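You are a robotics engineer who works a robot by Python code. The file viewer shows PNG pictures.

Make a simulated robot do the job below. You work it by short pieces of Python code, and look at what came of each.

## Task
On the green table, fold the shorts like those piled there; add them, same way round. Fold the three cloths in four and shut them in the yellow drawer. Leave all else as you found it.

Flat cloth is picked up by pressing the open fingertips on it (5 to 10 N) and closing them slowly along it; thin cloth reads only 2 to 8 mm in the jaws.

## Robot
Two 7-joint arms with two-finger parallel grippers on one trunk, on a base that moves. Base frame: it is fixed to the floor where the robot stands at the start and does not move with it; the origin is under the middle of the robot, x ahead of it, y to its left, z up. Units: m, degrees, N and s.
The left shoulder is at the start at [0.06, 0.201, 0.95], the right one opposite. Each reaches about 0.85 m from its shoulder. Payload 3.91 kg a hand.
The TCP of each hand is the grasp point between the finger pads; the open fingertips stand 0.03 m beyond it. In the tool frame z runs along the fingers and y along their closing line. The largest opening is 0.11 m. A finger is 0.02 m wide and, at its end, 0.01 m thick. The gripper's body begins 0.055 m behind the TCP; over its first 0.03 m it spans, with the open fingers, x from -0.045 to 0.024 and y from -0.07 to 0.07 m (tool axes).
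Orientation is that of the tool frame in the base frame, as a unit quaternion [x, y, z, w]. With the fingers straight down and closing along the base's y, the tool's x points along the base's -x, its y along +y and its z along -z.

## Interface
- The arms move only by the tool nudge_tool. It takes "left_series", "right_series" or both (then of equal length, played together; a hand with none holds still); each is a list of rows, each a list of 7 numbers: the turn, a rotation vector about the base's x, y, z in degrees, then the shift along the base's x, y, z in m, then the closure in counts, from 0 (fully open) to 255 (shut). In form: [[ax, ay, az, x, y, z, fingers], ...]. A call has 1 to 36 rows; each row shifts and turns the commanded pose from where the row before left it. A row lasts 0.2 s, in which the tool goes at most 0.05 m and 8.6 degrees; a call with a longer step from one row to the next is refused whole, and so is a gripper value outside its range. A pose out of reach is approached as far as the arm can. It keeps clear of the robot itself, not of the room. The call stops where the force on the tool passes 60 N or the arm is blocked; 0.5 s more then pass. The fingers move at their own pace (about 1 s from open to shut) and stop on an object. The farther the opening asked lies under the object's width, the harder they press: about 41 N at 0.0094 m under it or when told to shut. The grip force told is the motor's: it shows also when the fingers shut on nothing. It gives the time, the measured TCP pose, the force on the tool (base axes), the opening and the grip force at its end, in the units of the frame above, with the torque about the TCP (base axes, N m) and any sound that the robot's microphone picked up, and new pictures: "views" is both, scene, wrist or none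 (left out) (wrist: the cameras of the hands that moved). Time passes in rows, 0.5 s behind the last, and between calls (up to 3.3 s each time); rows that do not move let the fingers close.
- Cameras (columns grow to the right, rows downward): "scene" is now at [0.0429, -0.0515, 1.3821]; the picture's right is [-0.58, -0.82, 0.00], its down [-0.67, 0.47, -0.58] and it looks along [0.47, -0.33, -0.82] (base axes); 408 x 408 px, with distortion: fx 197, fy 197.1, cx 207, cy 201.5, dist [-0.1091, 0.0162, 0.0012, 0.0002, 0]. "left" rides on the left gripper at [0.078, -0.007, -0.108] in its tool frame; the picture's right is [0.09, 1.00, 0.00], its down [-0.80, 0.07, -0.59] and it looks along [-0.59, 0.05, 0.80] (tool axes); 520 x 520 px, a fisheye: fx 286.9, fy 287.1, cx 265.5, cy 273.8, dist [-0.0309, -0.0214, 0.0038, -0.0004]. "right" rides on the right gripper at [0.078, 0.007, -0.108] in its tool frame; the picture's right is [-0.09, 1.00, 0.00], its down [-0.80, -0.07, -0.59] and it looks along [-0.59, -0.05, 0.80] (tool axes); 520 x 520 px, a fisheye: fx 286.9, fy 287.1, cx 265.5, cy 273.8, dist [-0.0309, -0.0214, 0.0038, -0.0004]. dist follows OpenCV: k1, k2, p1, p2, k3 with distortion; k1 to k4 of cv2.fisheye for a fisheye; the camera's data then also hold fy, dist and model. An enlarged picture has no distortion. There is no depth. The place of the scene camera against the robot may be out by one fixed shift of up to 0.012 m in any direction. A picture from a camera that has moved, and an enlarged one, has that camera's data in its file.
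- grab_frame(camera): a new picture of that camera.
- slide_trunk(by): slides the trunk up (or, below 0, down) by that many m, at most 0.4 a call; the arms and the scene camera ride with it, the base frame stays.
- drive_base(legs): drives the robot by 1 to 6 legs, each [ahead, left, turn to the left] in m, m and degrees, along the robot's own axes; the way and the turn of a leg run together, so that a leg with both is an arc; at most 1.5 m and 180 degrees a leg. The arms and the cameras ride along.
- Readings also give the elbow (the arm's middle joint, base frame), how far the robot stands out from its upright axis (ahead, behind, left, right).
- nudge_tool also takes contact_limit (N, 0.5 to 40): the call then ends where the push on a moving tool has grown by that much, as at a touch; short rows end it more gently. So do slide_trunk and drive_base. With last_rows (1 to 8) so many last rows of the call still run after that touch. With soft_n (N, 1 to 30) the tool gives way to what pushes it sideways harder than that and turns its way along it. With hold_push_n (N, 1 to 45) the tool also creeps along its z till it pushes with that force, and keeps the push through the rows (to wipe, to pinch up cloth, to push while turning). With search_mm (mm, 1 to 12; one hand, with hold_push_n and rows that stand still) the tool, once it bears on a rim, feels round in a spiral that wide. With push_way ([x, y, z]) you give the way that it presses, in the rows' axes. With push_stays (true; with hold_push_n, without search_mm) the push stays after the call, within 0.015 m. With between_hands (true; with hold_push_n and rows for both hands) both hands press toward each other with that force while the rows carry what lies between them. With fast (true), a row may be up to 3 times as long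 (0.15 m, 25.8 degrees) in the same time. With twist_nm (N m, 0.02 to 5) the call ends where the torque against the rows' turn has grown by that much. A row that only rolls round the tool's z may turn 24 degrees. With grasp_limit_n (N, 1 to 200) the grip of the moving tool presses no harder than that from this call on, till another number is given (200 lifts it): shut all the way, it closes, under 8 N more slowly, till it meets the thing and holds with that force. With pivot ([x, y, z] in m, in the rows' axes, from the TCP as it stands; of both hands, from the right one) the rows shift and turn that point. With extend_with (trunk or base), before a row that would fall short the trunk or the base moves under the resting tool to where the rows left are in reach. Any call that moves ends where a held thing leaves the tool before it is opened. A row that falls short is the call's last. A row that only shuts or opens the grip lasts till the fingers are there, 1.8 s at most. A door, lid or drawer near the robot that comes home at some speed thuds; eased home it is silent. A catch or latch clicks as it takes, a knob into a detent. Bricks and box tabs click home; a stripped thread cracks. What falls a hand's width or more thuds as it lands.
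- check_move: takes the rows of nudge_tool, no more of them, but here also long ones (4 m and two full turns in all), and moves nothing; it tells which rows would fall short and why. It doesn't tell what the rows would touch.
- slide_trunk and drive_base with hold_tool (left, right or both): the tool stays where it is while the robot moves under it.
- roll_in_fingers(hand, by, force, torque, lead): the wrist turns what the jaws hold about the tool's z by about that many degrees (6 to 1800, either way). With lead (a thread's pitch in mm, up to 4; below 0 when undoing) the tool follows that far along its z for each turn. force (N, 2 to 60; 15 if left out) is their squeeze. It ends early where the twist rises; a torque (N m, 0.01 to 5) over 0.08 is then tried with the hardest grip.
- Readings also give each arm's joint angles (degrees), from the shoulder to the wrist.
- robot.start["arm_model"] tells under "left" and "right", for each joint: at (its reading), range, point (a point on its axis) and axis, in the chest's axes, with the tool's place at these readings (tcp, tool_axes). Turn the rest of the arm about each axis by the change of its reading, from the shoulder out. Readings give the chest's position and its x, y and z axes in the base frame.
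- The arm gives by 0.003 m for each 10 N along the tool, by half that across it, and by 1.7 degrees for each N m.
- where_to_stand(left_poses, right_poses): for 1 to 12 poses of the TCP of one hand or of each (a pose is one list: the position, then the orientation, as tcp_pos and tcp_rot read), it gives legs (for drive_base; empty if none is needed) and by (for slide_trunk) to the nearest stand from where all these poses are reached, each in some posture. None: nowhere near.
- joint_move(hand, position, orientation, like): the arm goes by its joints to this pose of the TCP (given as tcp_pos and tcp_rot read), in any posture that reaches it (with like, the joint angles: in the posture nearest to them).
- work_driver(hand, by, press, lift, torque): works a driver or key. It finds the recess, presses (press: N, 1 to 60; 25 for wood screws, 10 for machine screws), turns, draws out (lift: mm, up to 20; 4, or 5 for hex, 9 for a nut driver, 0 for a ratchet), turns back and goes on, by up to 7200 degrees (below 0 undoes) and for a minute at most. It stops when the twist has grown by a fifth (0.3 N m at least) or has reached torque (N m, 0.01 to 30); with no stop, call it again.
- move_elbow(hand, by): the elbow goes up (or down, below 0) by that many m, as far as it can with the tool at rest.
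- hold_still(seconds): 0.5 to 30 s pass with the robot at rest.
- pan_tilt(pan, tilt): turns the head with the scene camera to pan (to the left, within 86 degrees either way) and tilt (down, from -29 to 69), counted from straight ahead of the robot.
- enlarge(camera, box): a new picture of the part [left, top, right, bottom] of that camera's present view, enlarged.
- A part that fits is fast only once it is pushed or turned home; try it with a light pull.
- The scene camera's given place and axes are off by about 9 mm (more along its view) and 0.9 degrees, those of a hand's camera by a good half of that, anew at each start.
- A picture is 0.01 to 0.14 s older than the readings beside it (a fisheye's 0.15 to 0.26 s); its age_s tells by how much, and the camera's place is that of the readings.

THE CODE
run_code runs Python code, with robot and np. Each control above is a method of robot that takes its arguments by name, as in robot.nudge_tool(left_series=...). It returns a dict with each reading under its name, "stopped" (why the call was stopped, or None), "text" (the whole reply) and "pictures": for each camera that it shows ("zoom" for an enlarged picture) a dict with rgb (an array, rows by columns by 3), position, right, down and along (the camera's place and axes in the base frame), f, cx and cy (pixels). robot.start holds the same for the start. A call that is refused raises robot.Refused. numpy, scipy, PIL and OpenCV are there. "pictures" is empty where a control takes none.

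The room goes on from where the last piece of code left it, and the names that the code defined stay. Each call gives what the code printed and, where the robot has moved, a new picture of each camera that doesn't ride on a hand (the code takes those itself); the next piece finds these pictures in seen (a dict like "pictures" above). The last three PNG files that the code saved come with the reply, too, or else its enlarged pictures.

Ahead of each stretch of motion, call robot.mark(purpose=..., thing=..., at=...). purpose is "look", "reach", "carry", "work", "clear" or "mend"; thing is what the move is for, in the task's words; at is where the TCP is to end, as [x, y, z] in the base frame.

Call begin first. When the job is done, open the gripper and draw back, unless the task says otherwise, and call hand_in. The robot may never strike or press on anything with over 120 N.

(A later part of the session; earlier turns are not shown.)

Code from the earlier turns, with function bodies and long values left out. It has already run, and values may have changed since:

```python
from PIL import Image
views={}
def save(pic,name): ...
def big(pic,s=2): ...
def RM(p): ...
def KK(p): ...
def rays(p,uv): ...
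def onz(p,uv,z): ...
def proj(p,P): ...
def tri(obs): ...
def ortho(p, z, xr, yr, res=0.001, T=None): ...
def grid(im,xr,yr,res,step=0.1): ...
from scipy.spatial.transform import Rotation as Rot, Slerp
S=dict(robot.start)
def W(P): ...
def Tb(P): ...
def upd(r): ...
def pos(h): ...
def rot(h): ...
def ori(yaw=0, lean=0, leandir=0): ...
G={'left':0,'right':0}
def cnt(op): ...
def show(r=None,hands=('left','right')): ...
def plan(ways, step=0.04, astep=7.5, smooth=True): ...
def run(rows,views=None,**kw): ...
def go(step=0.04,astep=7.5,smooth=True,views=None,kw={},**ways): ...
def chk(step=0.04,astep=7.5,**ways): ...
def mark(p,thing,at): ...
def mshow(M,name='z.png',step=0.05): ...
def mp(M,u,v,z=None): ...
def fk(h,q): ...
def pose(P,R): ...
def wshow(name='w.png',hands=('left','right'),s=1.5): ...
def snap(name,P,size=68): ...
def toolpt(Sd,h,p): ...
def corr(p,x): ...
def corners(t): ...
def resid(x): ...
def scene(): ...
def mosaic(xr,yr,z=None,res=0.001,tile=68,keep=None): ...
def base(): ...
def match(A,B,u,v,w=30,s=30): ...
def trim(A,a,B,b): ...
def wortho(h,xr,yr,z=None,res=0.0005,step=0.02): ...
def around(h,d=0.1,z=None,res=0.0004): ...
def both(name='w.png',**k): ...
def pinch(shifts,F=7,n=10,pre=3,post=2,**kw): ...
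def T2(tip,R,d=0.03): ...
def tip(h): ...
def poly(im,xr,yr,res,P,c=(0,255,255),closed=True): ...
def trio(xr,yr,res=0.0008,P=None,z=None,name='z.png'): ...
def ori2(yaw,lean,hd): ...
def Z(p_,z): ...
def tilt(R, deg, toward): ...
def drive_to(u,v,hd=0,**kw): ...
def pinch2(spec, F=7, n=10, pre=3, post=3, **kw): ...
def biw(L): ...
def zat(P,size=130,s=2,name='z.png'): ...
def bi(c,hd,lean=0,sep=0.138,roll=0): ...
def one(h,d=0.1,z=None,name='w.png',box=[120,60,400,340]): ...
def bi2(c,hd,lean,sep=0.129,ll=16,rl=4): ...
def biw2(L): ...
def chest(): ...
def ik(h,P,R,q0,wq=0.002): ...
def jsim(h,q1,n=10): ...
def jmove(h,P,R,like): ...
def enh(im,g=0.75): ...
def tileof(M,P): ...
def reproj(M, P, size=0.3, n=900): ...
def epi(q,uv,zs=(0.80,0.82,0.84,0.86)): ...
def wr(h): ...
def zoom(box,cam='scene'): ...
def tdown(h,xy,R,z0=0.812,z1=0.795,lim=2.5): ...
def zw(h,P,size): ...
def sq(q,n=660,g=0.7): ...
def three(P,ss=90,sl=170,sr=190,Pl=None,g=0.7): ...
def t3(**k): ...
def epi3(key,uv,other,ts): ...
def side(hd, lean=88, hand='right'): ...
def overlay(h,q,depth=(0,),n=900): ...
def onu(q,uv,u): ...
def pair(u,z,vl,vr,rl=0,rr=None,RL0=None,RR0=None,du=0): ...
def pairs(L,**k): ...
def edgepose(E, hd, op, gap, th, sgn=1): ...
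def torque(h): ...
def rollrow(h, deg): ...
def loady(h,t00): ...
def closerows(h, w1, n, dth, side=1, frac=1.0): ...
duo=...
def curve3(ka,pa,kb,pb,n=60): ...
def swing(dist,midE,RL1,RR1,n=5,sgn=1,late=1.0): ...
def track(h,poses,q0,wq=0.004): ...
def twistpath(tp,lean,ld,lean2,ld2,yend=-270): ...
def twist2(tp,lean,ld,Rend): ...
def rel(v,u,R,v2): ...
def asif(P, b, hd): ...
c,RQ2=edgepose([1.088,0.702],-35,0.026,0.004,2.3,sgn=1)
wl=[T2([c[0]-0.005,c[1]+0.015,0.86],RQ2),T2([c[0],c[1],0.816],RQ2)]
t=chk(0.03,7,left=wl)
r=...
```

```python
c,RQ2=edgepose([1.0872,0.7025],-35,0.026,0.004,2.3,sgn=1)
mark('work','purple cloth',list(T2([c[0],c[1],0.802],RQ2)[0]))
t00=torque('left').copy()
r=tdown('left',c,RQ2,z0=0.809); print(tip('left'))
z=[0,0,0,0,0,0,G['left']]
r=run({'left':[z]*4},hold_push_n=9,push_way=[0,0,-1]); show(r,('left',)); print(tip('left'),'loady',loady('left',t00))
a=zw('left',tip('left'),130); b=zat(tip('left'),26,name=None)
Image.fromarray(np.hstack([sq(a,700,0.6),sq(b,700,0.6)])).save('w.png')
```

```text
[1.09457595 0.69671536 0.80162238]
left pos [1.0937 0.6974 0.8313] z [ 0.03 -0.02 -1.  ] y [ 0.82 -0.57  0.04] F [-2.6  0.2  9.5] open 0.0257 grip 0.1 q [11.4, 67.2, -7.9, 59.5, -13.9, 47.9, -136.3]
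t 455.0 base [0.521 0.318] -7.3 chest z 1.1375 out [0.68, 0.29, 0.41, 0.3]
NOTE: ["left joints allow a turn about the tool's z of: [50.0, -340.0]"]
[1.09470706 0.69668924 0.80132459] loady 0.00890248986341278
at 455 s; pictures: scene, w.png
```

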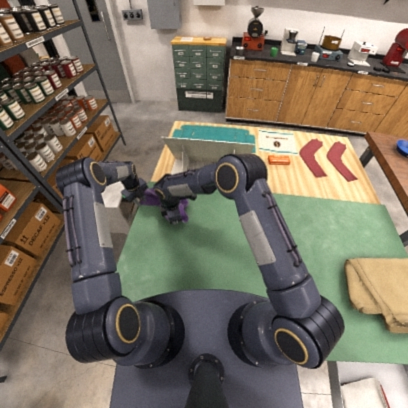

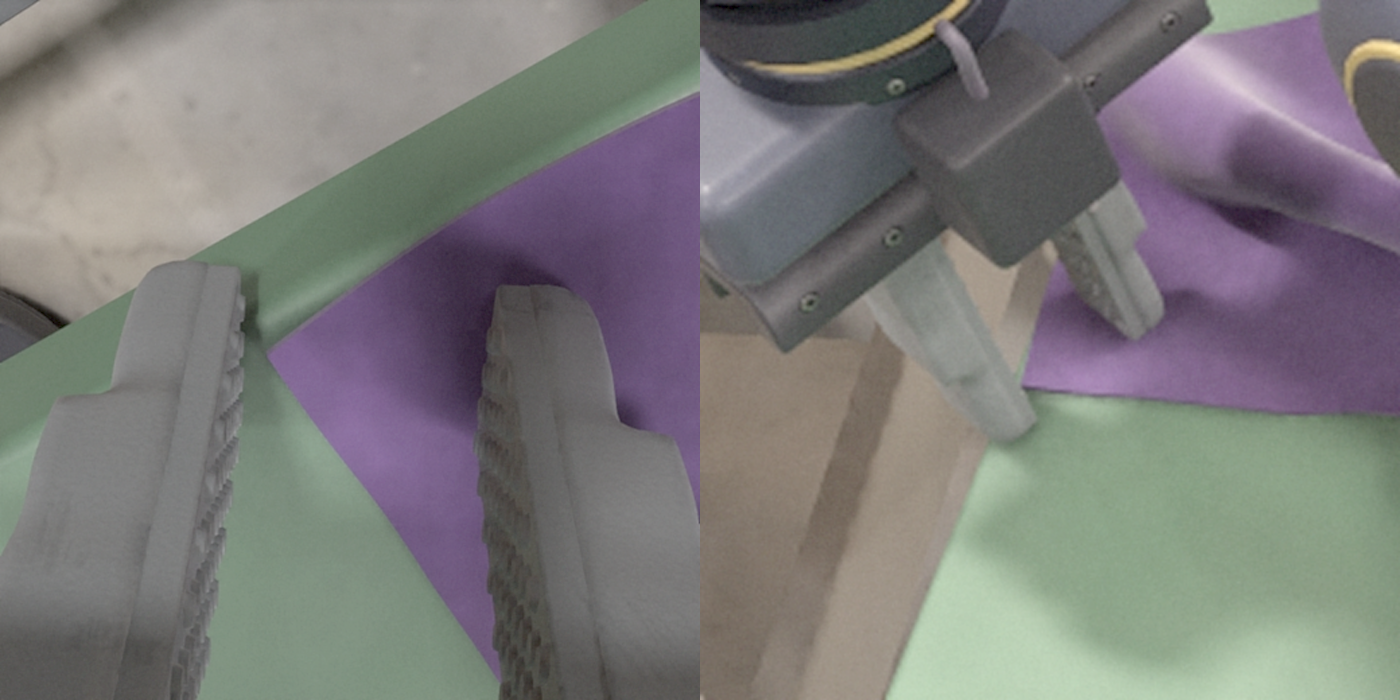

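```python
rows=closerows('left',0.012,5,2.0,side=1); r=run({'left':rows+[[0,0,0,0,0,0,rows[-1][6]]]},hold_push_n=8,push_way=[0,0,-1]); show(r,('left',)); print(tip('left'),'loady',loady('left',t00))
a=zw('left',tip('left'),130); b=zat(tip('left'),26,name=None)
Image.fromarray(np.hstack([sq(a,700,0.6),sq(b,700,0.6)])).save('w.png')
```

```text
left pos [1.0979 0.6949 0.8315] z [ 0.06 -0.04 -1.  ] y [ 0.82 -0.57  0.08] F [-2.8  2.5  7.4] open 0.0097 grip 0.5 q [12.2, 66.9, -6.7, 59.8, -13.3, 46.5, -137.3]
t 456.4 base [0.521 0.318] -7.3 chest z 1.1374 out [0.68, 0.29, 0.41, 0.3]
NOTE: ["left joints allow a turn about the tool's z of: [50.0, -340.0]"]
[1.09977475 0.69356169 0.80158785] loady -0.0029965509760182993
at 456 s; pictures: scene, w.png
```

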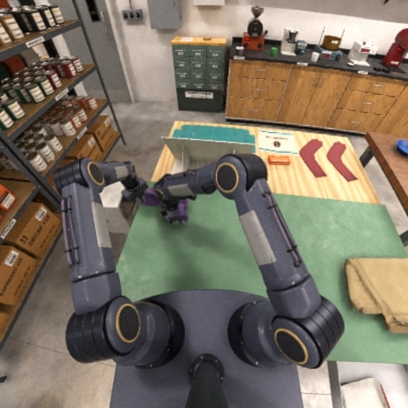

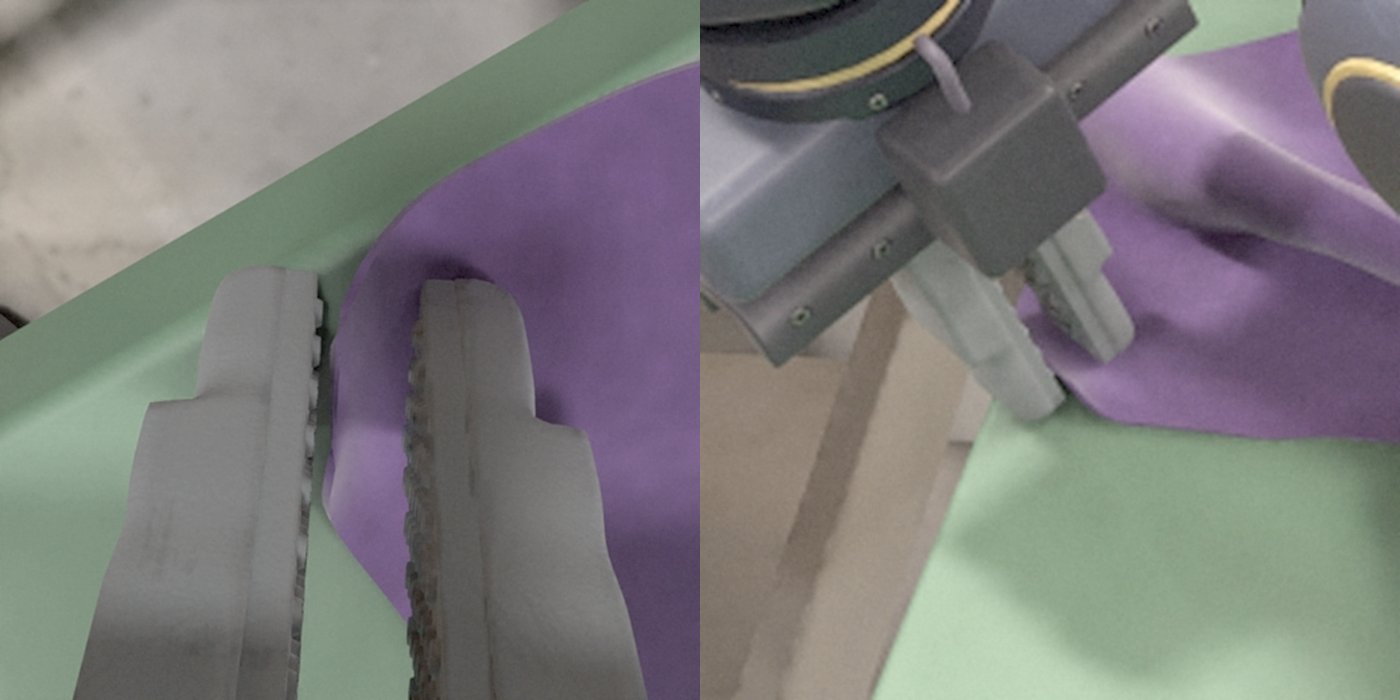

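```python
rows=closerows('left',0,3,1.8,side=1,frac=0.7); r=run({'left':rows+[[0,0,0,0,0,0,255.]]*3},hold_push_n=6,push_way=[0,0,-1]); print(S['left_opening'],S['left_finger_force'])
RLp=side(-90,32); RRp=side(90,32)
tl,tr=tip('left'),tip('right')
wl=[T2(tl+[0,0,0.012],rot('left')),T2([1.085,0.665,0.90],ori(-118,8,-110)),T2([1.06,0.58,1.03],ori(-103,22,-100)),T2([1.04,0.455,1.15],RLp)]
wr_=[T2(tr+[0,0,0.004],rot('right')),T2([0.985,0.46,0.91],ori(110,8,70)),T2([1.005,0.355,1.03],ori(100,22,80)),T2([1.04,0.22,1.15],RRp)]
t=chk(0.03,6,left=wl,right=wr_); print(t,[np.linalg.norm(a[0]+a[1].apply([0,0,.03])-b[0]-b[1].apply([0,0,.03])).round(3) for a,b in zip(wl,wr_)])
if S['left_opening']>0.001 and t.startswith('every'):
    mark('work','purple cloth',list(wl[-1][0]))
    r=go(left=wl,right=wr_,step=[0.006,0.025,0.03,0.03]); show(r)
    V=three([1.04,0.335,1.02],ss=110,sl=300,sr=300,g=0.7)
```

```text
0.0019 41.0
every row is in reach [np.float64(0.228), np.float64(0.228), np.float64(0.232), np.float64(0.235)]
left pos [1.0396 0.4714 1.1718] z [-0.01 -0.53 -0.85] y [ 1.   -0.   -0.01] F [-0.2  0.1 -0.3] open 0.0019 grip 41.6 q [-7.1, 33.5, 1.4, 71.9, 11.6, 76.6, -90.0]
right pos [1.0395 0.2045 1.1746] z [-0.    0.53 -0.85] y [-1. -0. -0.] F [-0.9 -0.3  0.2] open 0.0019 grip 15.1 q [18.1, 24.5, 26.3, 83.3, 0.8, 69.9, -79.3]
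t 462.6 base [0.521 0.318] -7.3 chest z 1.1367 out [0.6, 0.29, 0.34, 0.42]
NOTE: ["left joints allow a turn about the tool's z of: [90.0, -290.0]", "right joints allow a turn about the tool's z of: [270.0, -140.0]"]
at 463 s; pictures: scene, z.png
```

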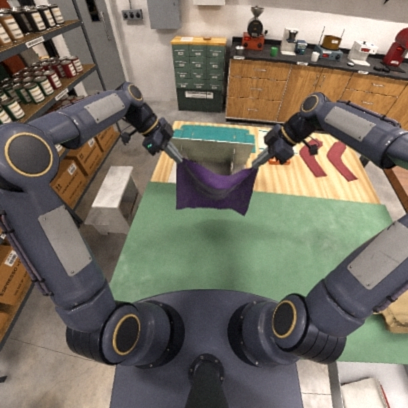

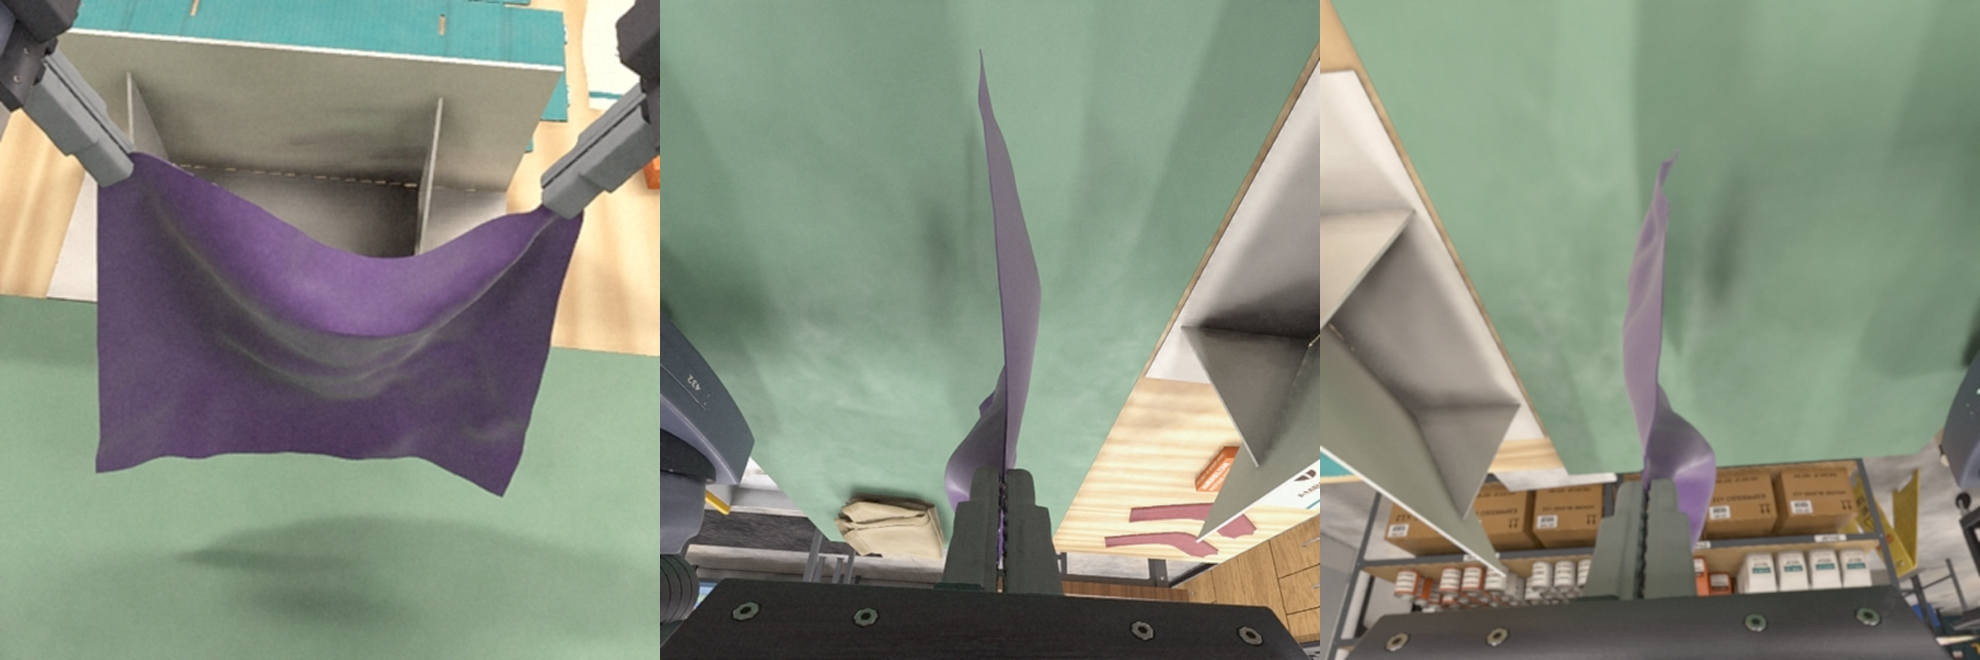

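```python
cl=t3(s=(97,472),l=(980,50)); cr=t3(s=(502,495),r=(1676,153)); print(tip('left'),tip('right'),np.linalg.norm(cl-tip('left')),np.linalg.norm(cr-tip('right')),np.linalg.norm(cl-cr))
V3=views['V3']; k=V3[0]['rgb'].shape[0]/660
top=np.array([(135,153),(200,178),(260,208),(320,243),(380,259),(430,250),(480,225),(545,205)],float)
P=onu(V3[0],top*k,1.04); print(P.round(3),np.linalg.norm(np.diff(P,axis=0),axis=1).sum())
bot=np.array([(97,472),(150,460),(220,453),(300,453),(350,459),(410,457),(460,478),(502,495)],float)
P=onu(V3[0],bot*k,1.035); print(P.round(3),np.linalg.norm(np.diff(P,axis=0),axis=1).sum())
```

```text
[1.0104 0.4947 0.8794] [0.0004 0.0004]
[1.0109 0.2089 0.8984] [0.0023 0.0023]
[1.03941106 0.45554148 1.14634039] [1.03944786 0.22043445 1.14917406] 0.2713729653707576 0.2527029529276096 0.2864408516977214
[[1.04  0.444 1.158]
 [1.04  0.41  1.143]
 [1.04  0.377 1.124]
 [1.04  0.343 1.1  ]
 [1.04  0.307 1.09 ]
 [1.04  0.28  1.101]
 [1.04  0.255 1.123]
 [1.04  0.222 1.142]] 0.2542715082620167
[[1.035 0.504 0.841]
 [1.035 0.461 0.864]
 [1.035 0.408 0.881]
 [1.035 0.35  0.89 ]
 [1.035 0.314 0.888]
 [1.035 0.272 0.897]
 [1.035 0.233 0.876]
 [1.035 0.2   0.858]] 0.3239909306677601
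at 463 s; pictures: none, as the robot has not moved
```

```python
RLp=side(-90,40); RRp=side(90,40)
mark('work','purple cloth',list(T2([1.09,0.477,1.11],RLp)[0]))
r=go(left=[T2([1.09,0.477,1.11],RLp)],right=[T2([1.09,0.198,1.105],RRp)],step=0.011); show(r)
V=three([1.09,0.335,0.98],ss=110,sl=300,sr=300,g=0.7)
```

```text
left pos [1.0901 0.4964 1.1341] z [ 0.   -0.64 -0.77] y [ 1. -0.  0.] F [ 0.   0.  -0.3] open 0.0019 grip 41.1 q [1.1, 44.0, 4.0, 61.0, 17.3, 78.7, -97.6]
right pos [1.0903 0.1776 1.1281] z [-0.    0.64 -0.77] y [-1.    0.    0.01] F [-1.2 -0.4 -0.1] open 0.0019 grip 15.2 q [24.5, 35.3, 26.6, 75.2, 5.0, 69.5, -88.8]
t 465.6 base [0.521 0.318] -7.3 chest z 1.1367 out [0.65, 0.29, 0.36, 0.44]
NOTE: ["left joints allow a turn about the tool's z of: [100.0, -290.0]", "right joints allow a turn about the tool's z of: [280.0, -120.0]"]
at 466 s; pictures: scene, z.png
```

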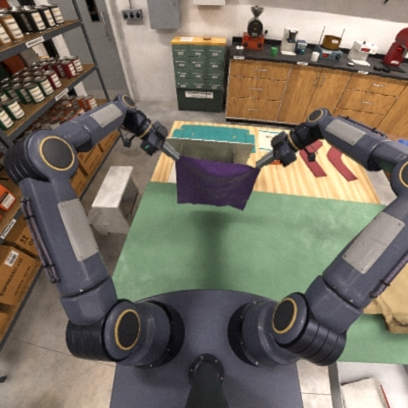

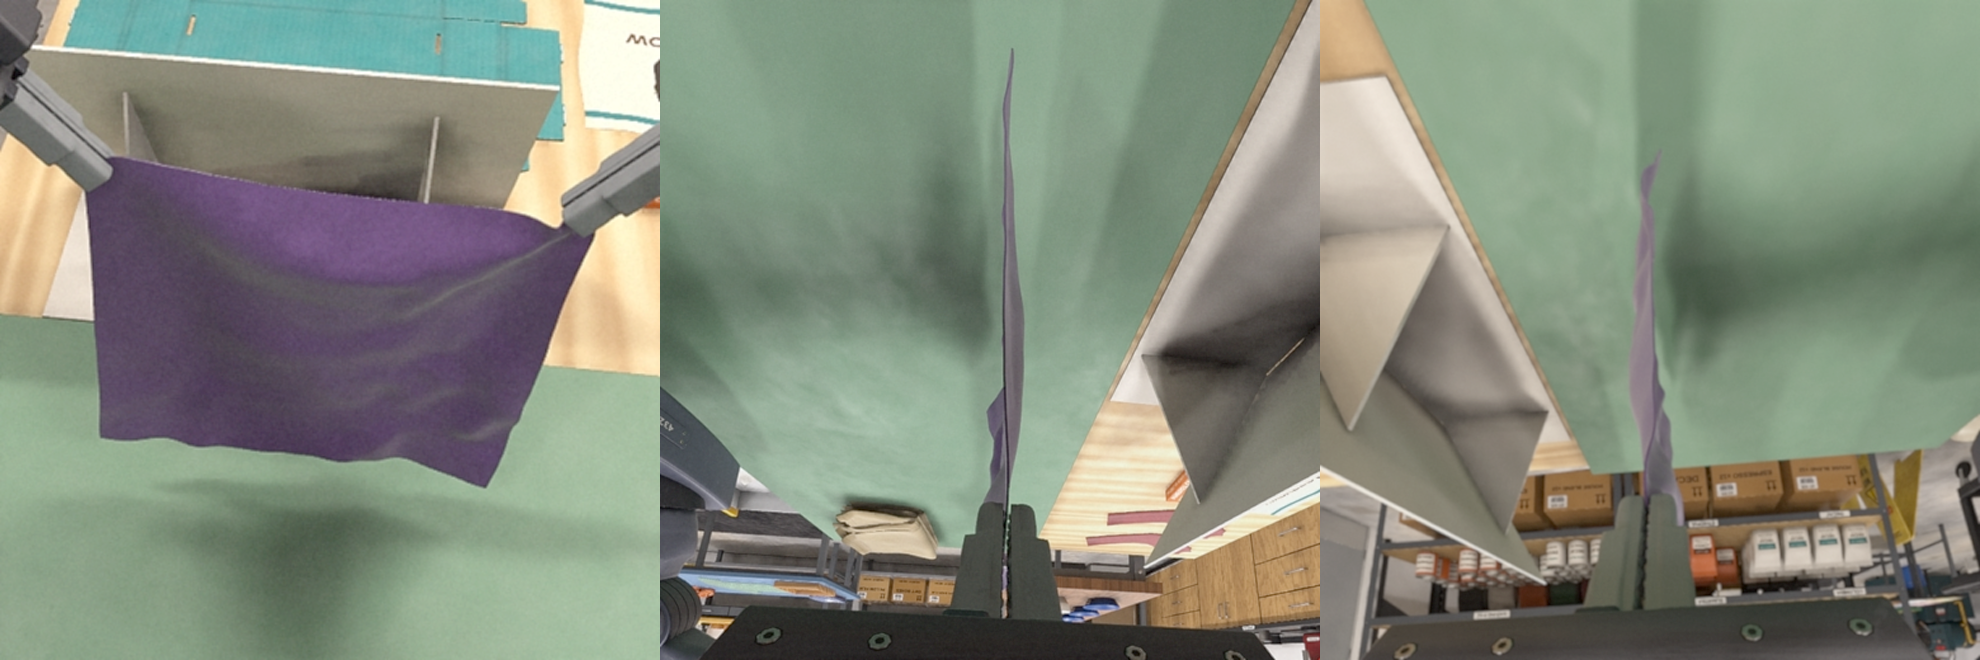

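```python
L=[(1.08,1.08,40),(1.03,1.047,38),(0.95,0.985,34),(0.868,0.925,30)]
wl=[T2([u,0.478,z],side(-90,a)) for u,z,a in L]; wr_=[T2([u,0.197,z-0.008],side(90,a)) for u,z,a in L]
t=chk(0.02,5,left=wl,right=wr_); print(t)
if t.startswith('every'):
    mark('work','purple cloth',list(wl[-1][0]))
    r=go(left=wl,right=wr_,step=0.018); show(r)
    trio((0.80,1.14),(0.12,0.56),res=0.0007,z=0.803)
    c=zat([0.96,0.335,0.84],100,name=None); Image.fromarray(sq(c,800,0.7)).save('w.png')
```

```text
every row is in reach
left pos [0.8682 0.4926 0.9513] z [-0.01 -0.5  -0.87] y [ 1.   -0.   -0.01] F [ 0.1  0.  -0.5] open 0.0019 grip 41.4 q [8.8, 32.3, 2.2, 121.7, 15.6, 31.4, -116.1]
right pos [0.8686 0.1823 0.9435] z [ 0.    0.51 -0.86] y [-1. -0. -0.] F [-1.1 -0.2  0.2] open 0.0019 grip 15.2 q [35.1, 29.3, 22.2, 131.2, 0.0, 20.9, -100.3]
t 471.9 base [0.521 0.318] -7.3 chest z 1.1374 out [0.43, 0.29, 0.39, 0.47]
NOTE: ["left joints allow a turn about the tool's z of: [130.0, -330.0]", "right joints allow a turn about the tool's z of: [340.0, -130.0]"]
at 472 s; pictures: scene, z.png, w.png
```

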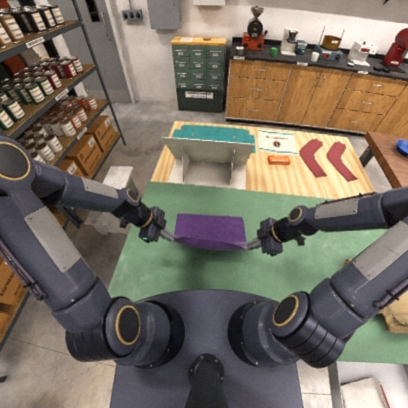

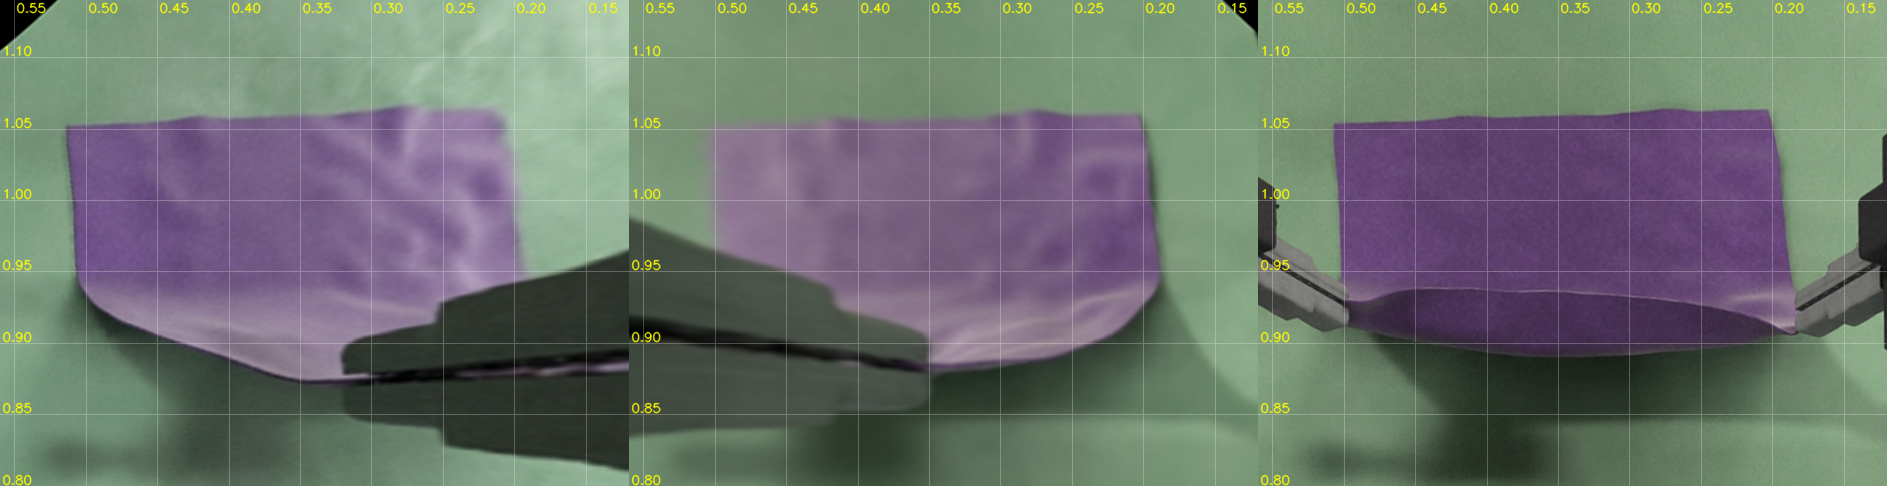

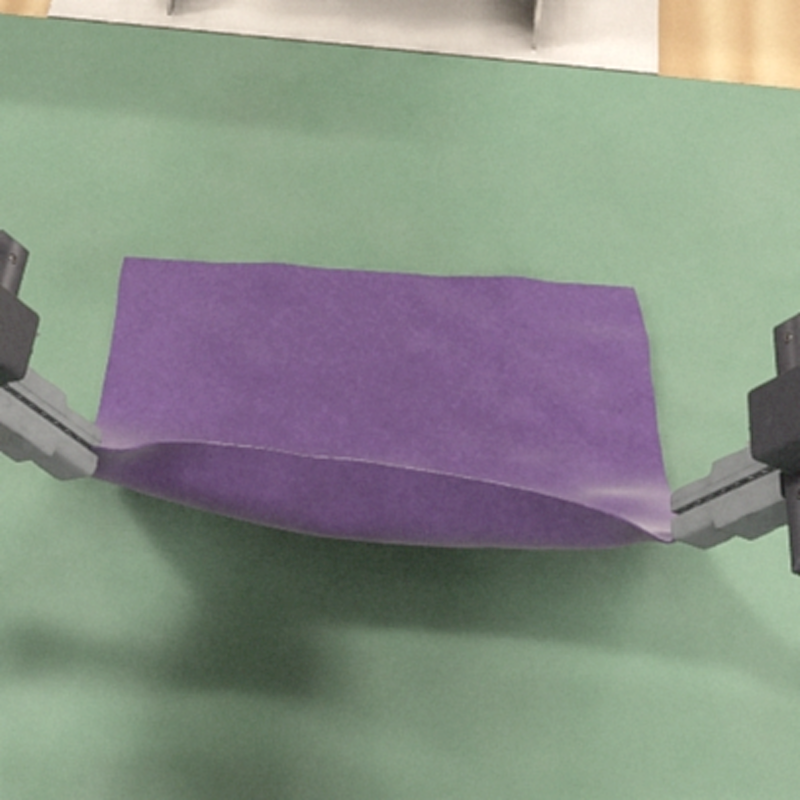

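```python
RL3=ori(-55,16,215); RR3=ori(55,16,145)
PL=[(0.905,0.927),(0.955,0.917),(1.0,0.882),(1.027,0.842),(1.036,0.819)]
sL=Slerp([0,1],Rot.concatenate([rot('left'),RL3])); sR=Slerp([0,1],Rot.concatenate([rot('right'),RR3]))
f=[0.2,0.45,0.75,0.95,1.0]
wl=[T2([u,0.478+0.018*s,z],sL(s)) for s,(u,z) in zip(f,PL)]; wr_=[T2([u+0.008*s,0.197+0.019*s,z-0.008*(1-s)],sR(s)) for s,(u,z) in zip(f,PL)]
t=chk(0.02,5,left=wl,right=wr_); print(t)
if t.startswith('every'):
    mark('work','purple cloth',list(wl[-1][0]))
    r=go(left=wl,right=wr_,step=0.016); show(r)
    trio((0.84,1.14),(0.12,0.56),res=0.0007,z=0.803)
    c=zat([0.99,0.355,0.81],90,name=None); Image.fromarray(sq(c,900,0.7)).save('w.png')
```

```text
every row is in reach
left pos [1.0423 0.5006 0.8478] z [-0.22 -0.15 -0.96] y [ 0.79  0.56 -0.27] F [-0.   0.1  0.3] open 0.0019 grip 40.4 q [-13.2, 69.7, -21.3, 69.7, 10.2, 57.0, -62.2]
right pos [1.0506 0.2111 0.8475] z [-0.23  0.16 -0.96] y [-0.78  0.55  0.28] F [-0.9  0.5 -0.1] open 0.0019 grip 15.5 q [-0.9, 63.0, -6.9, 77.9, -4.8, 51.2, -46.1]
t 475.4 base [0.521 0.318] -7.3 chest z 1.1374 out [0.63, 0.29, 0.29, 0.31]
NOTE: ["left joints allow a turn about the tool's z of: [140.0, -260.0]", "right joints allow a turn about the tool's z of: [260.0, -150.0]"]
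at 475 s; pictures: scene, z.png, w.png
```

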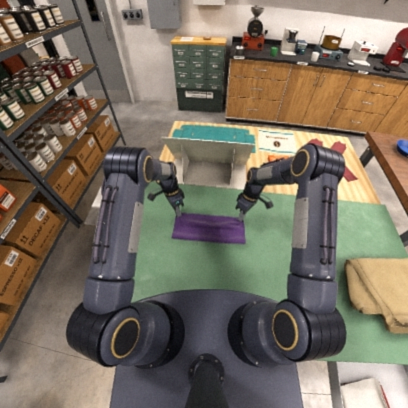

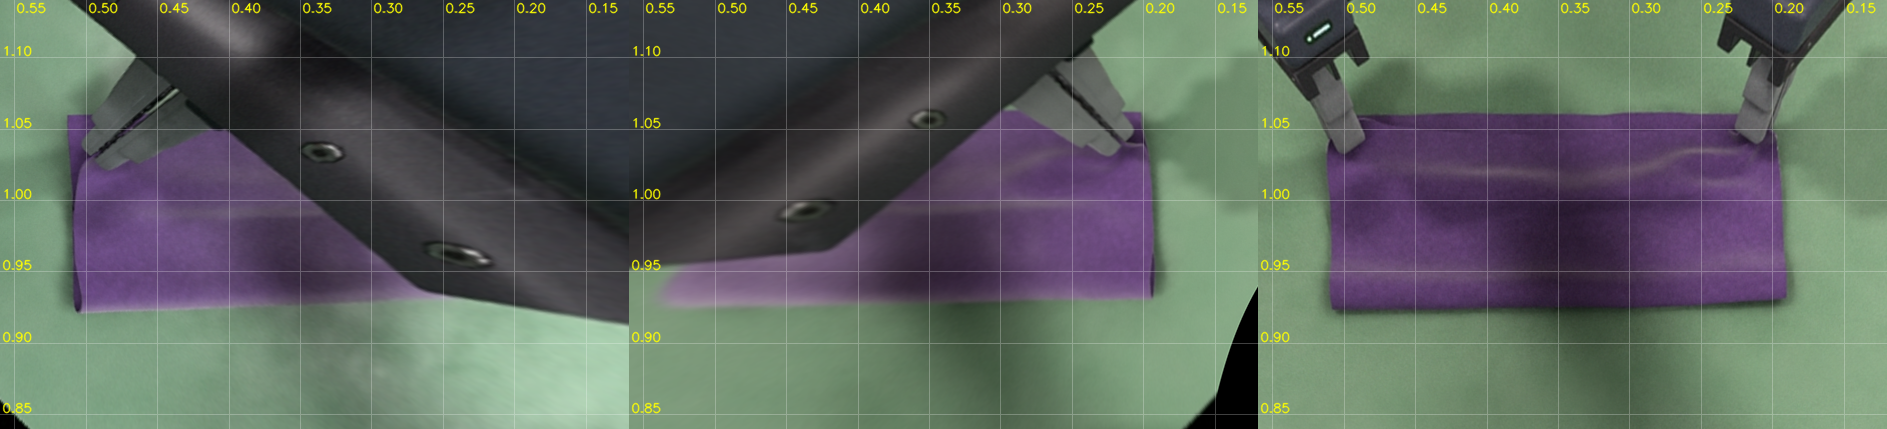

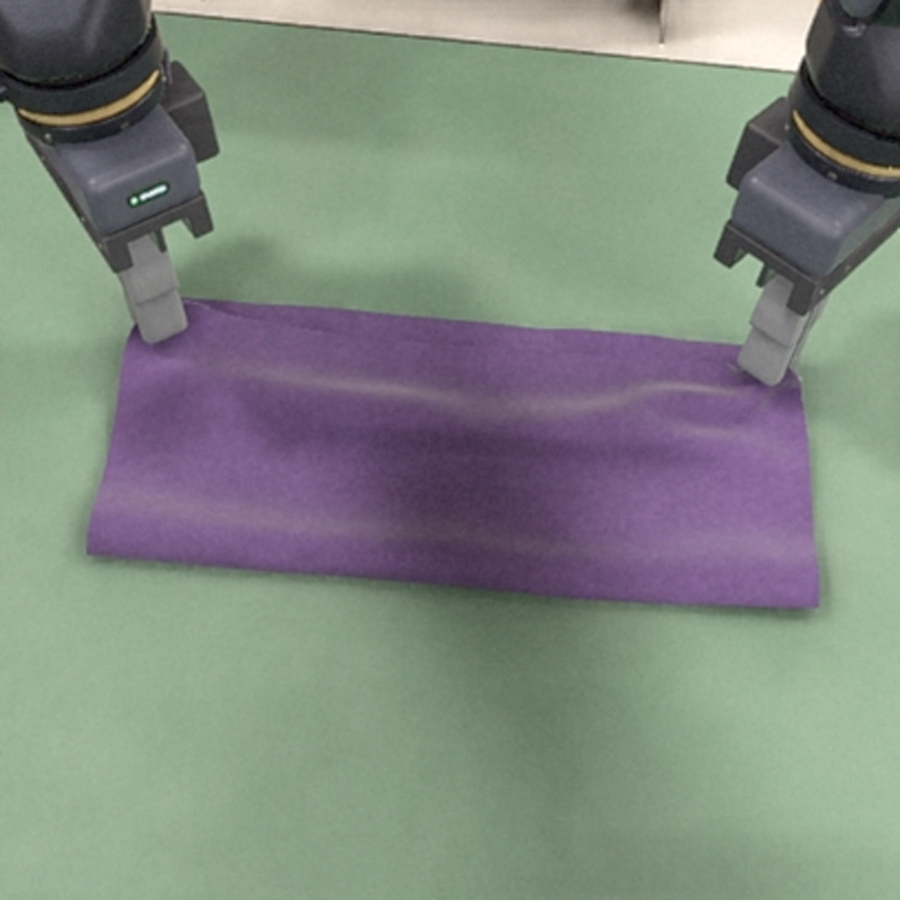

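```python
mark('clear','purple cloth',list(T2([1.075,0.52,0.811],RL3)[0]))
def rel2(p,d,R): 
    p=np.array(p); d=np.array([np.cos(np.radians(d)),np.sin(np.radians(d)),0])
    return [T2(p,R),T2(p,R)+(cnt(0.014),),T2(p,R),T2(p+d*0.001,R),T2(p+d*0.036,R)]
r=go(left=rel2([1.046,0.498,0.8095],35,RL3),right=rel2([1.051,0.215,0.8095],-35,RR3),step=0.008,smooth=False); show(r)
trio((0.84,1.14),(0.12,0.56),res=0.0007,z=0.803)
c=zat([0.99,0.355,0.81],80,name=None); Image.fromarray(sq(c,1000,0.65)).save('w.png')
```

```text
left pos [1.0826 0.524  0.838 ] z [-0.23 -0.16 -0.96] y [ 0.79  0.55 -0.28] F [ 0.1  0.1 -0.1] open 0.0138 grip 0.1 q [-8.8, 76.4, -22.4, 54.1, 11.1, 66.1, -64.2]
right pos [1.0876 0.1898 0.8388] z [-0.22  0.16 -0.96] y [-0.79  0.55  0.27] F [-0.7  0.2 -0.6] open 0.0138 grip 0.2 q [2.4, 67.0, -6.6, 68.0, -5.1, 55.9, -49.2]
t 478.3 base [0.521 0.318] -7.3 chest z 1.1382 out [0.68, 0.29, 0.29, 0.32]
NOTE: ["left joints allow a turn about the tool's z of: [120.0, -250.0]", "right joints allow a turn about the tool's z of: [250.0, -140.0]"]
at 478 s; pictures: scene, z.png, w.png
```

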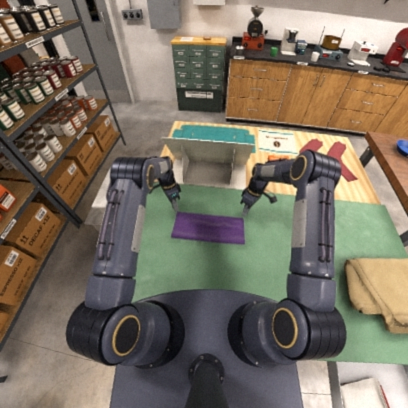

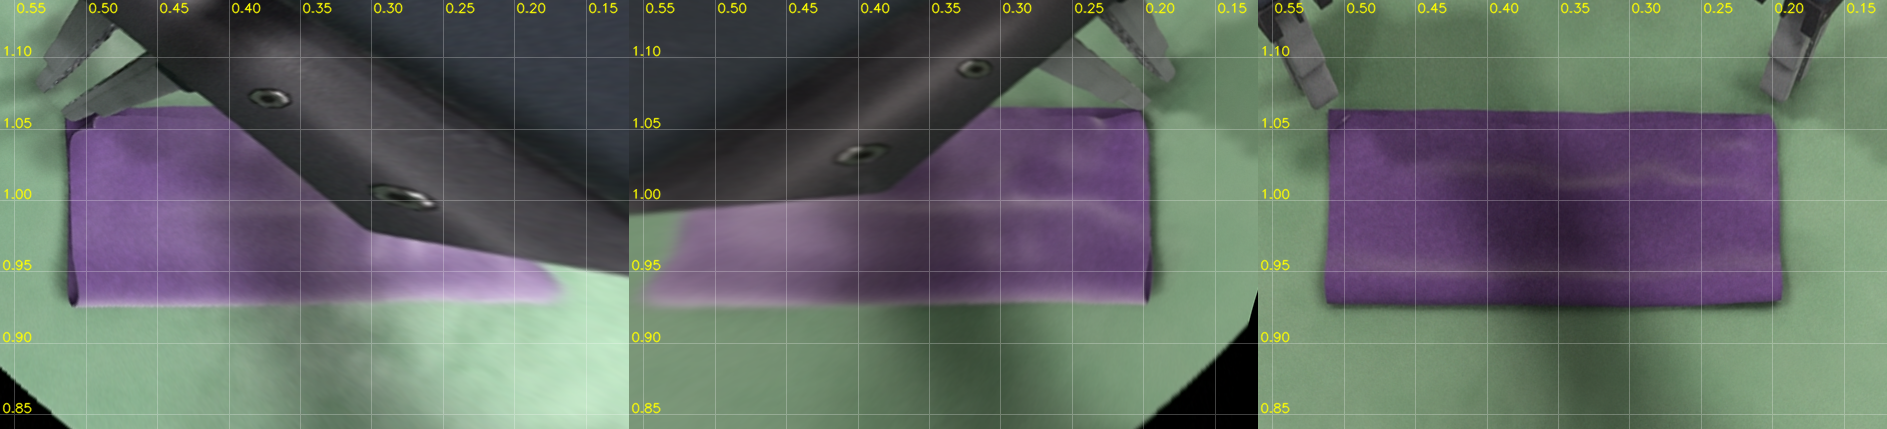

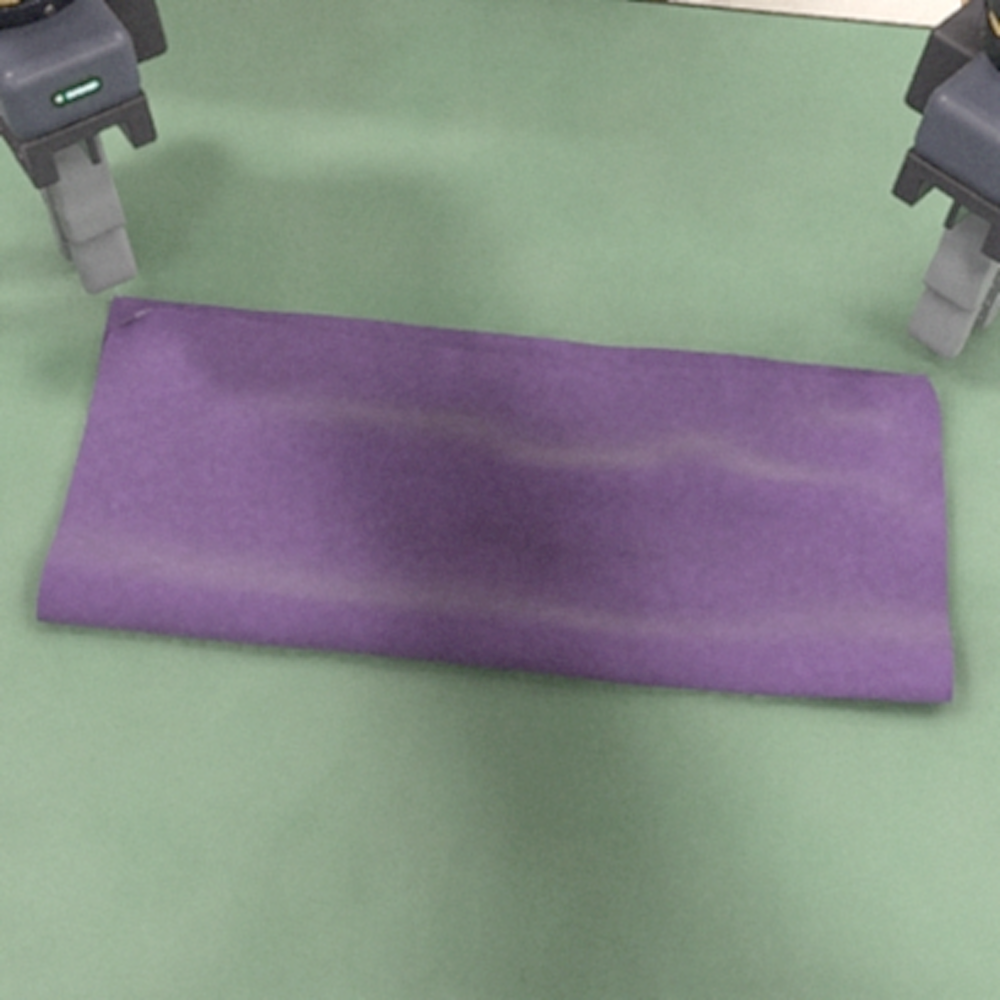

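```python
c,RE=edgepose([0.995,0.200],90,0.035,0.003,2.8,sgn=1)
wr_=[T2([1.078,0.19,0.835],RR3),T2([1.03,0.195,0.86],ori(22,4,120))+(cnt(0.035),),T2([c[0],c[1],0.828],RE)]
wl=[T2([1.073,0.52,0.835],RL3),T2([1.0,0.58,0.92],ori(-25)),T2([0.92,0.64,0.98],ori(0))]
t=chk(0.04,7,left=wl,right=wr_); print(t)
mark('reach','purple cloth',list(wr_[-1][0]))
r=go(left=wl,right=wr_,step=0.035,astep=7.5); show(r)
duo('right',(0.90,1.10),(0.13,0.33),0.803,res=0.0003,g=0.6)
```

```text
every row is in reach
left pos [0.9193 0.64   1.01  ] z [ 0.01  0.   -1.  ] y [-0.  1.  0.] F [0.1 0.2 0. ] open 0.0138 grip 0.1 q [-33.0, 34.4, -53.3, 107.8, 10.8, 45.0, -27.0]
right pos [0.9945 0.2139 0.8579] z [-0.    0.05 -1.  ] y [0.   1.   0.05] F [-1.  -0.   0.4] open 0.0351 grip 0.1 q [-20.8, 56.9, -25.6, 102.5, 9.3, 25.2, 3.6]
t 480.9 base [0.521 0.318] -7.3 chest z 1.1376 out [0.51, 0.29, 0.34, 0.29]
NOTE: ["left joints allow a turn about the tool's z of: [180.0, -240.0]", "right joints allow a turn about the tool's z of: [210.0, -230.0]"]
at 481 s; pictures: scene, z.png
```

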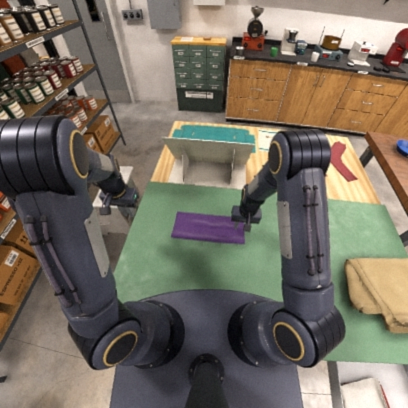

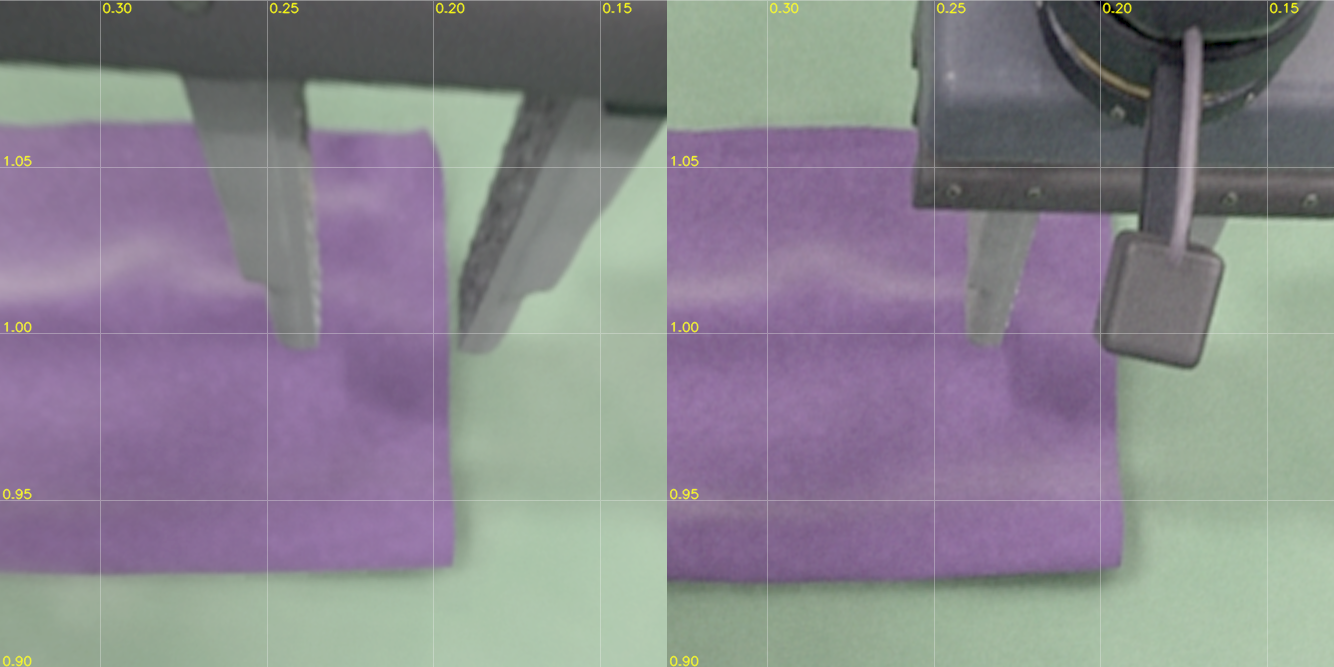

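```python
c,RE=edgepose([0.995,0.196],90,0.035,0.003,2.7,sgn=1)
mark('work','purple cloth',list(T2([0.995,0.222,0.802],RE)[0]))
t00=torque('right').copy()
r=tdown('right',c,RE,z0=0.810); print(tip('right'))
z=[0,0,0,0,0,0,G['right']]
r=run({'right':[z]*4},hold_push_n=10,push_way=[0,0,-1]); ly=loady('right',t00); print('loady',ly,tip('right'))
if ly>0.008:
    r=run({'right':[rollrow('right',-0.8),z,z]},hold_push_n=10,push_way=[0,0,-1]); ly=loady('right',t00); print('loady',ly,tip('right'))
if ly<0.01:
    rows=closerows('right',0.017,5,1.2,side=1); r=run({'right':rows+[[0,0,0,0,0,0,rows[-1][6]]]},hold_push_n=10,push_way=[0,0,-1]); show(r,('right',)); print('loady',loady('right',t00))
a=zw('right',tip('right'),150); b=zat(tip('right'),36,name=None)
Image.fromarray(np.hstack([sq(a,800,0.6),sq(b,800,0.6)])).save('w.png')
```

```text
[0.99574071 0.21073589 0.80263178]
loady -0.0074184286139969005 [0.99576186 0.2108777  0.80212925]
right pos [0.9957 0.2158 0.8321] z [ 0.    0.07 -1.  ] y [0.   1.   0.07] F [-1.9 -3.  10.3] open 0.0167 grip 0.4 q [-17.6, 60.3, -23.2, 101.1, 9.9, 22.0, 2.4]
t 485.3 base [0.521 0.318] -7.3 chest z 1.1376 out [0.51, 0.29, 0.34, 0.29]
NOTE: ["right joints allow a turn about the tool's z of: [210.0, -230.0]"]
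loady 0.012555633748349275
at 485 s; pictures: scene, w.png
```

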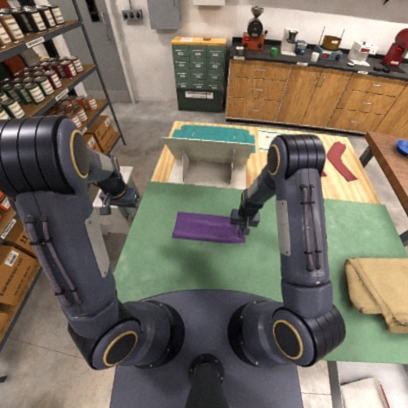

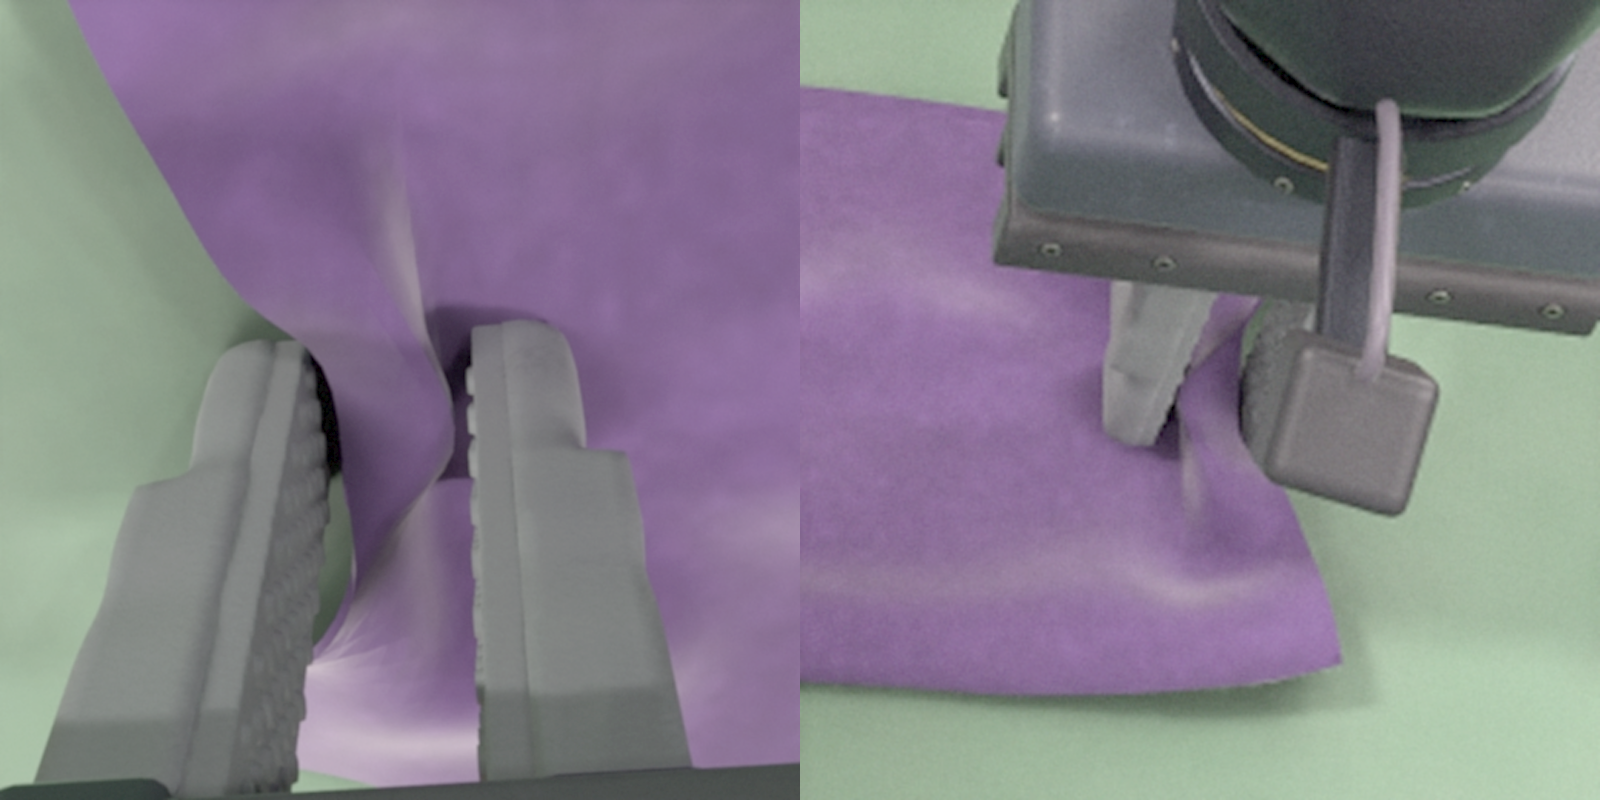

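```python
rows=closerows('right',0,4,3.5,side=1,frac=0.8); r=run({'right':rows+[[0,0,0,0,0,0,255.]]*3},hold_push_n=7,push_way=[0,0,-1]); print(S['right_opening'],S['right_finger_force'],Tb(S['right_ft_force']))
mark('carry','purple cloth',[0.995,0.245,0.905])
t1=tip('right'); R_=rot('right')
r=go(right=[T2(t1+[0,0,0.002],R_),T2(t1+[0,0,0.002],R_),T2(t1+[0,0.002,0.015],R_),T2([0.995,0.245,0.875],ori(0))],step=[0.006,0.006,0.007,0.018],smooth=False); show(r,('right',))
a=zw('right',tip('right')+[0,0.03,-0.03],260); b=zat([0.995,0.32,0.83],75,name=None)
Image.fromarray(np.hstack([sq(a,800,0.6),sq(b,800,0.6)])).save('w.png')
```

```text
0.0035 17.3 [-1.68794994 -1.53649764  9.        ]
right pos [0.9947 0.2453 0.9026] z [ 0.  0. -1.] y [0. 1. 0.] F [-0.7 -0.6 -0.4] open 0.003 grip 15.7 q [-31.0, 54.1, -29.7, 101.8, 7.5, 32.2, 11.2]
t 489.3 base [0.521 0.318] -7.3 chest z 1.1376 out [0.51, 0.29, 0.34, 0.3]
NOTE: ["right joints allow a turn about the tool's z of: [200.0, -240.0]"]
at 489 s; pictures: scene, w.png
```

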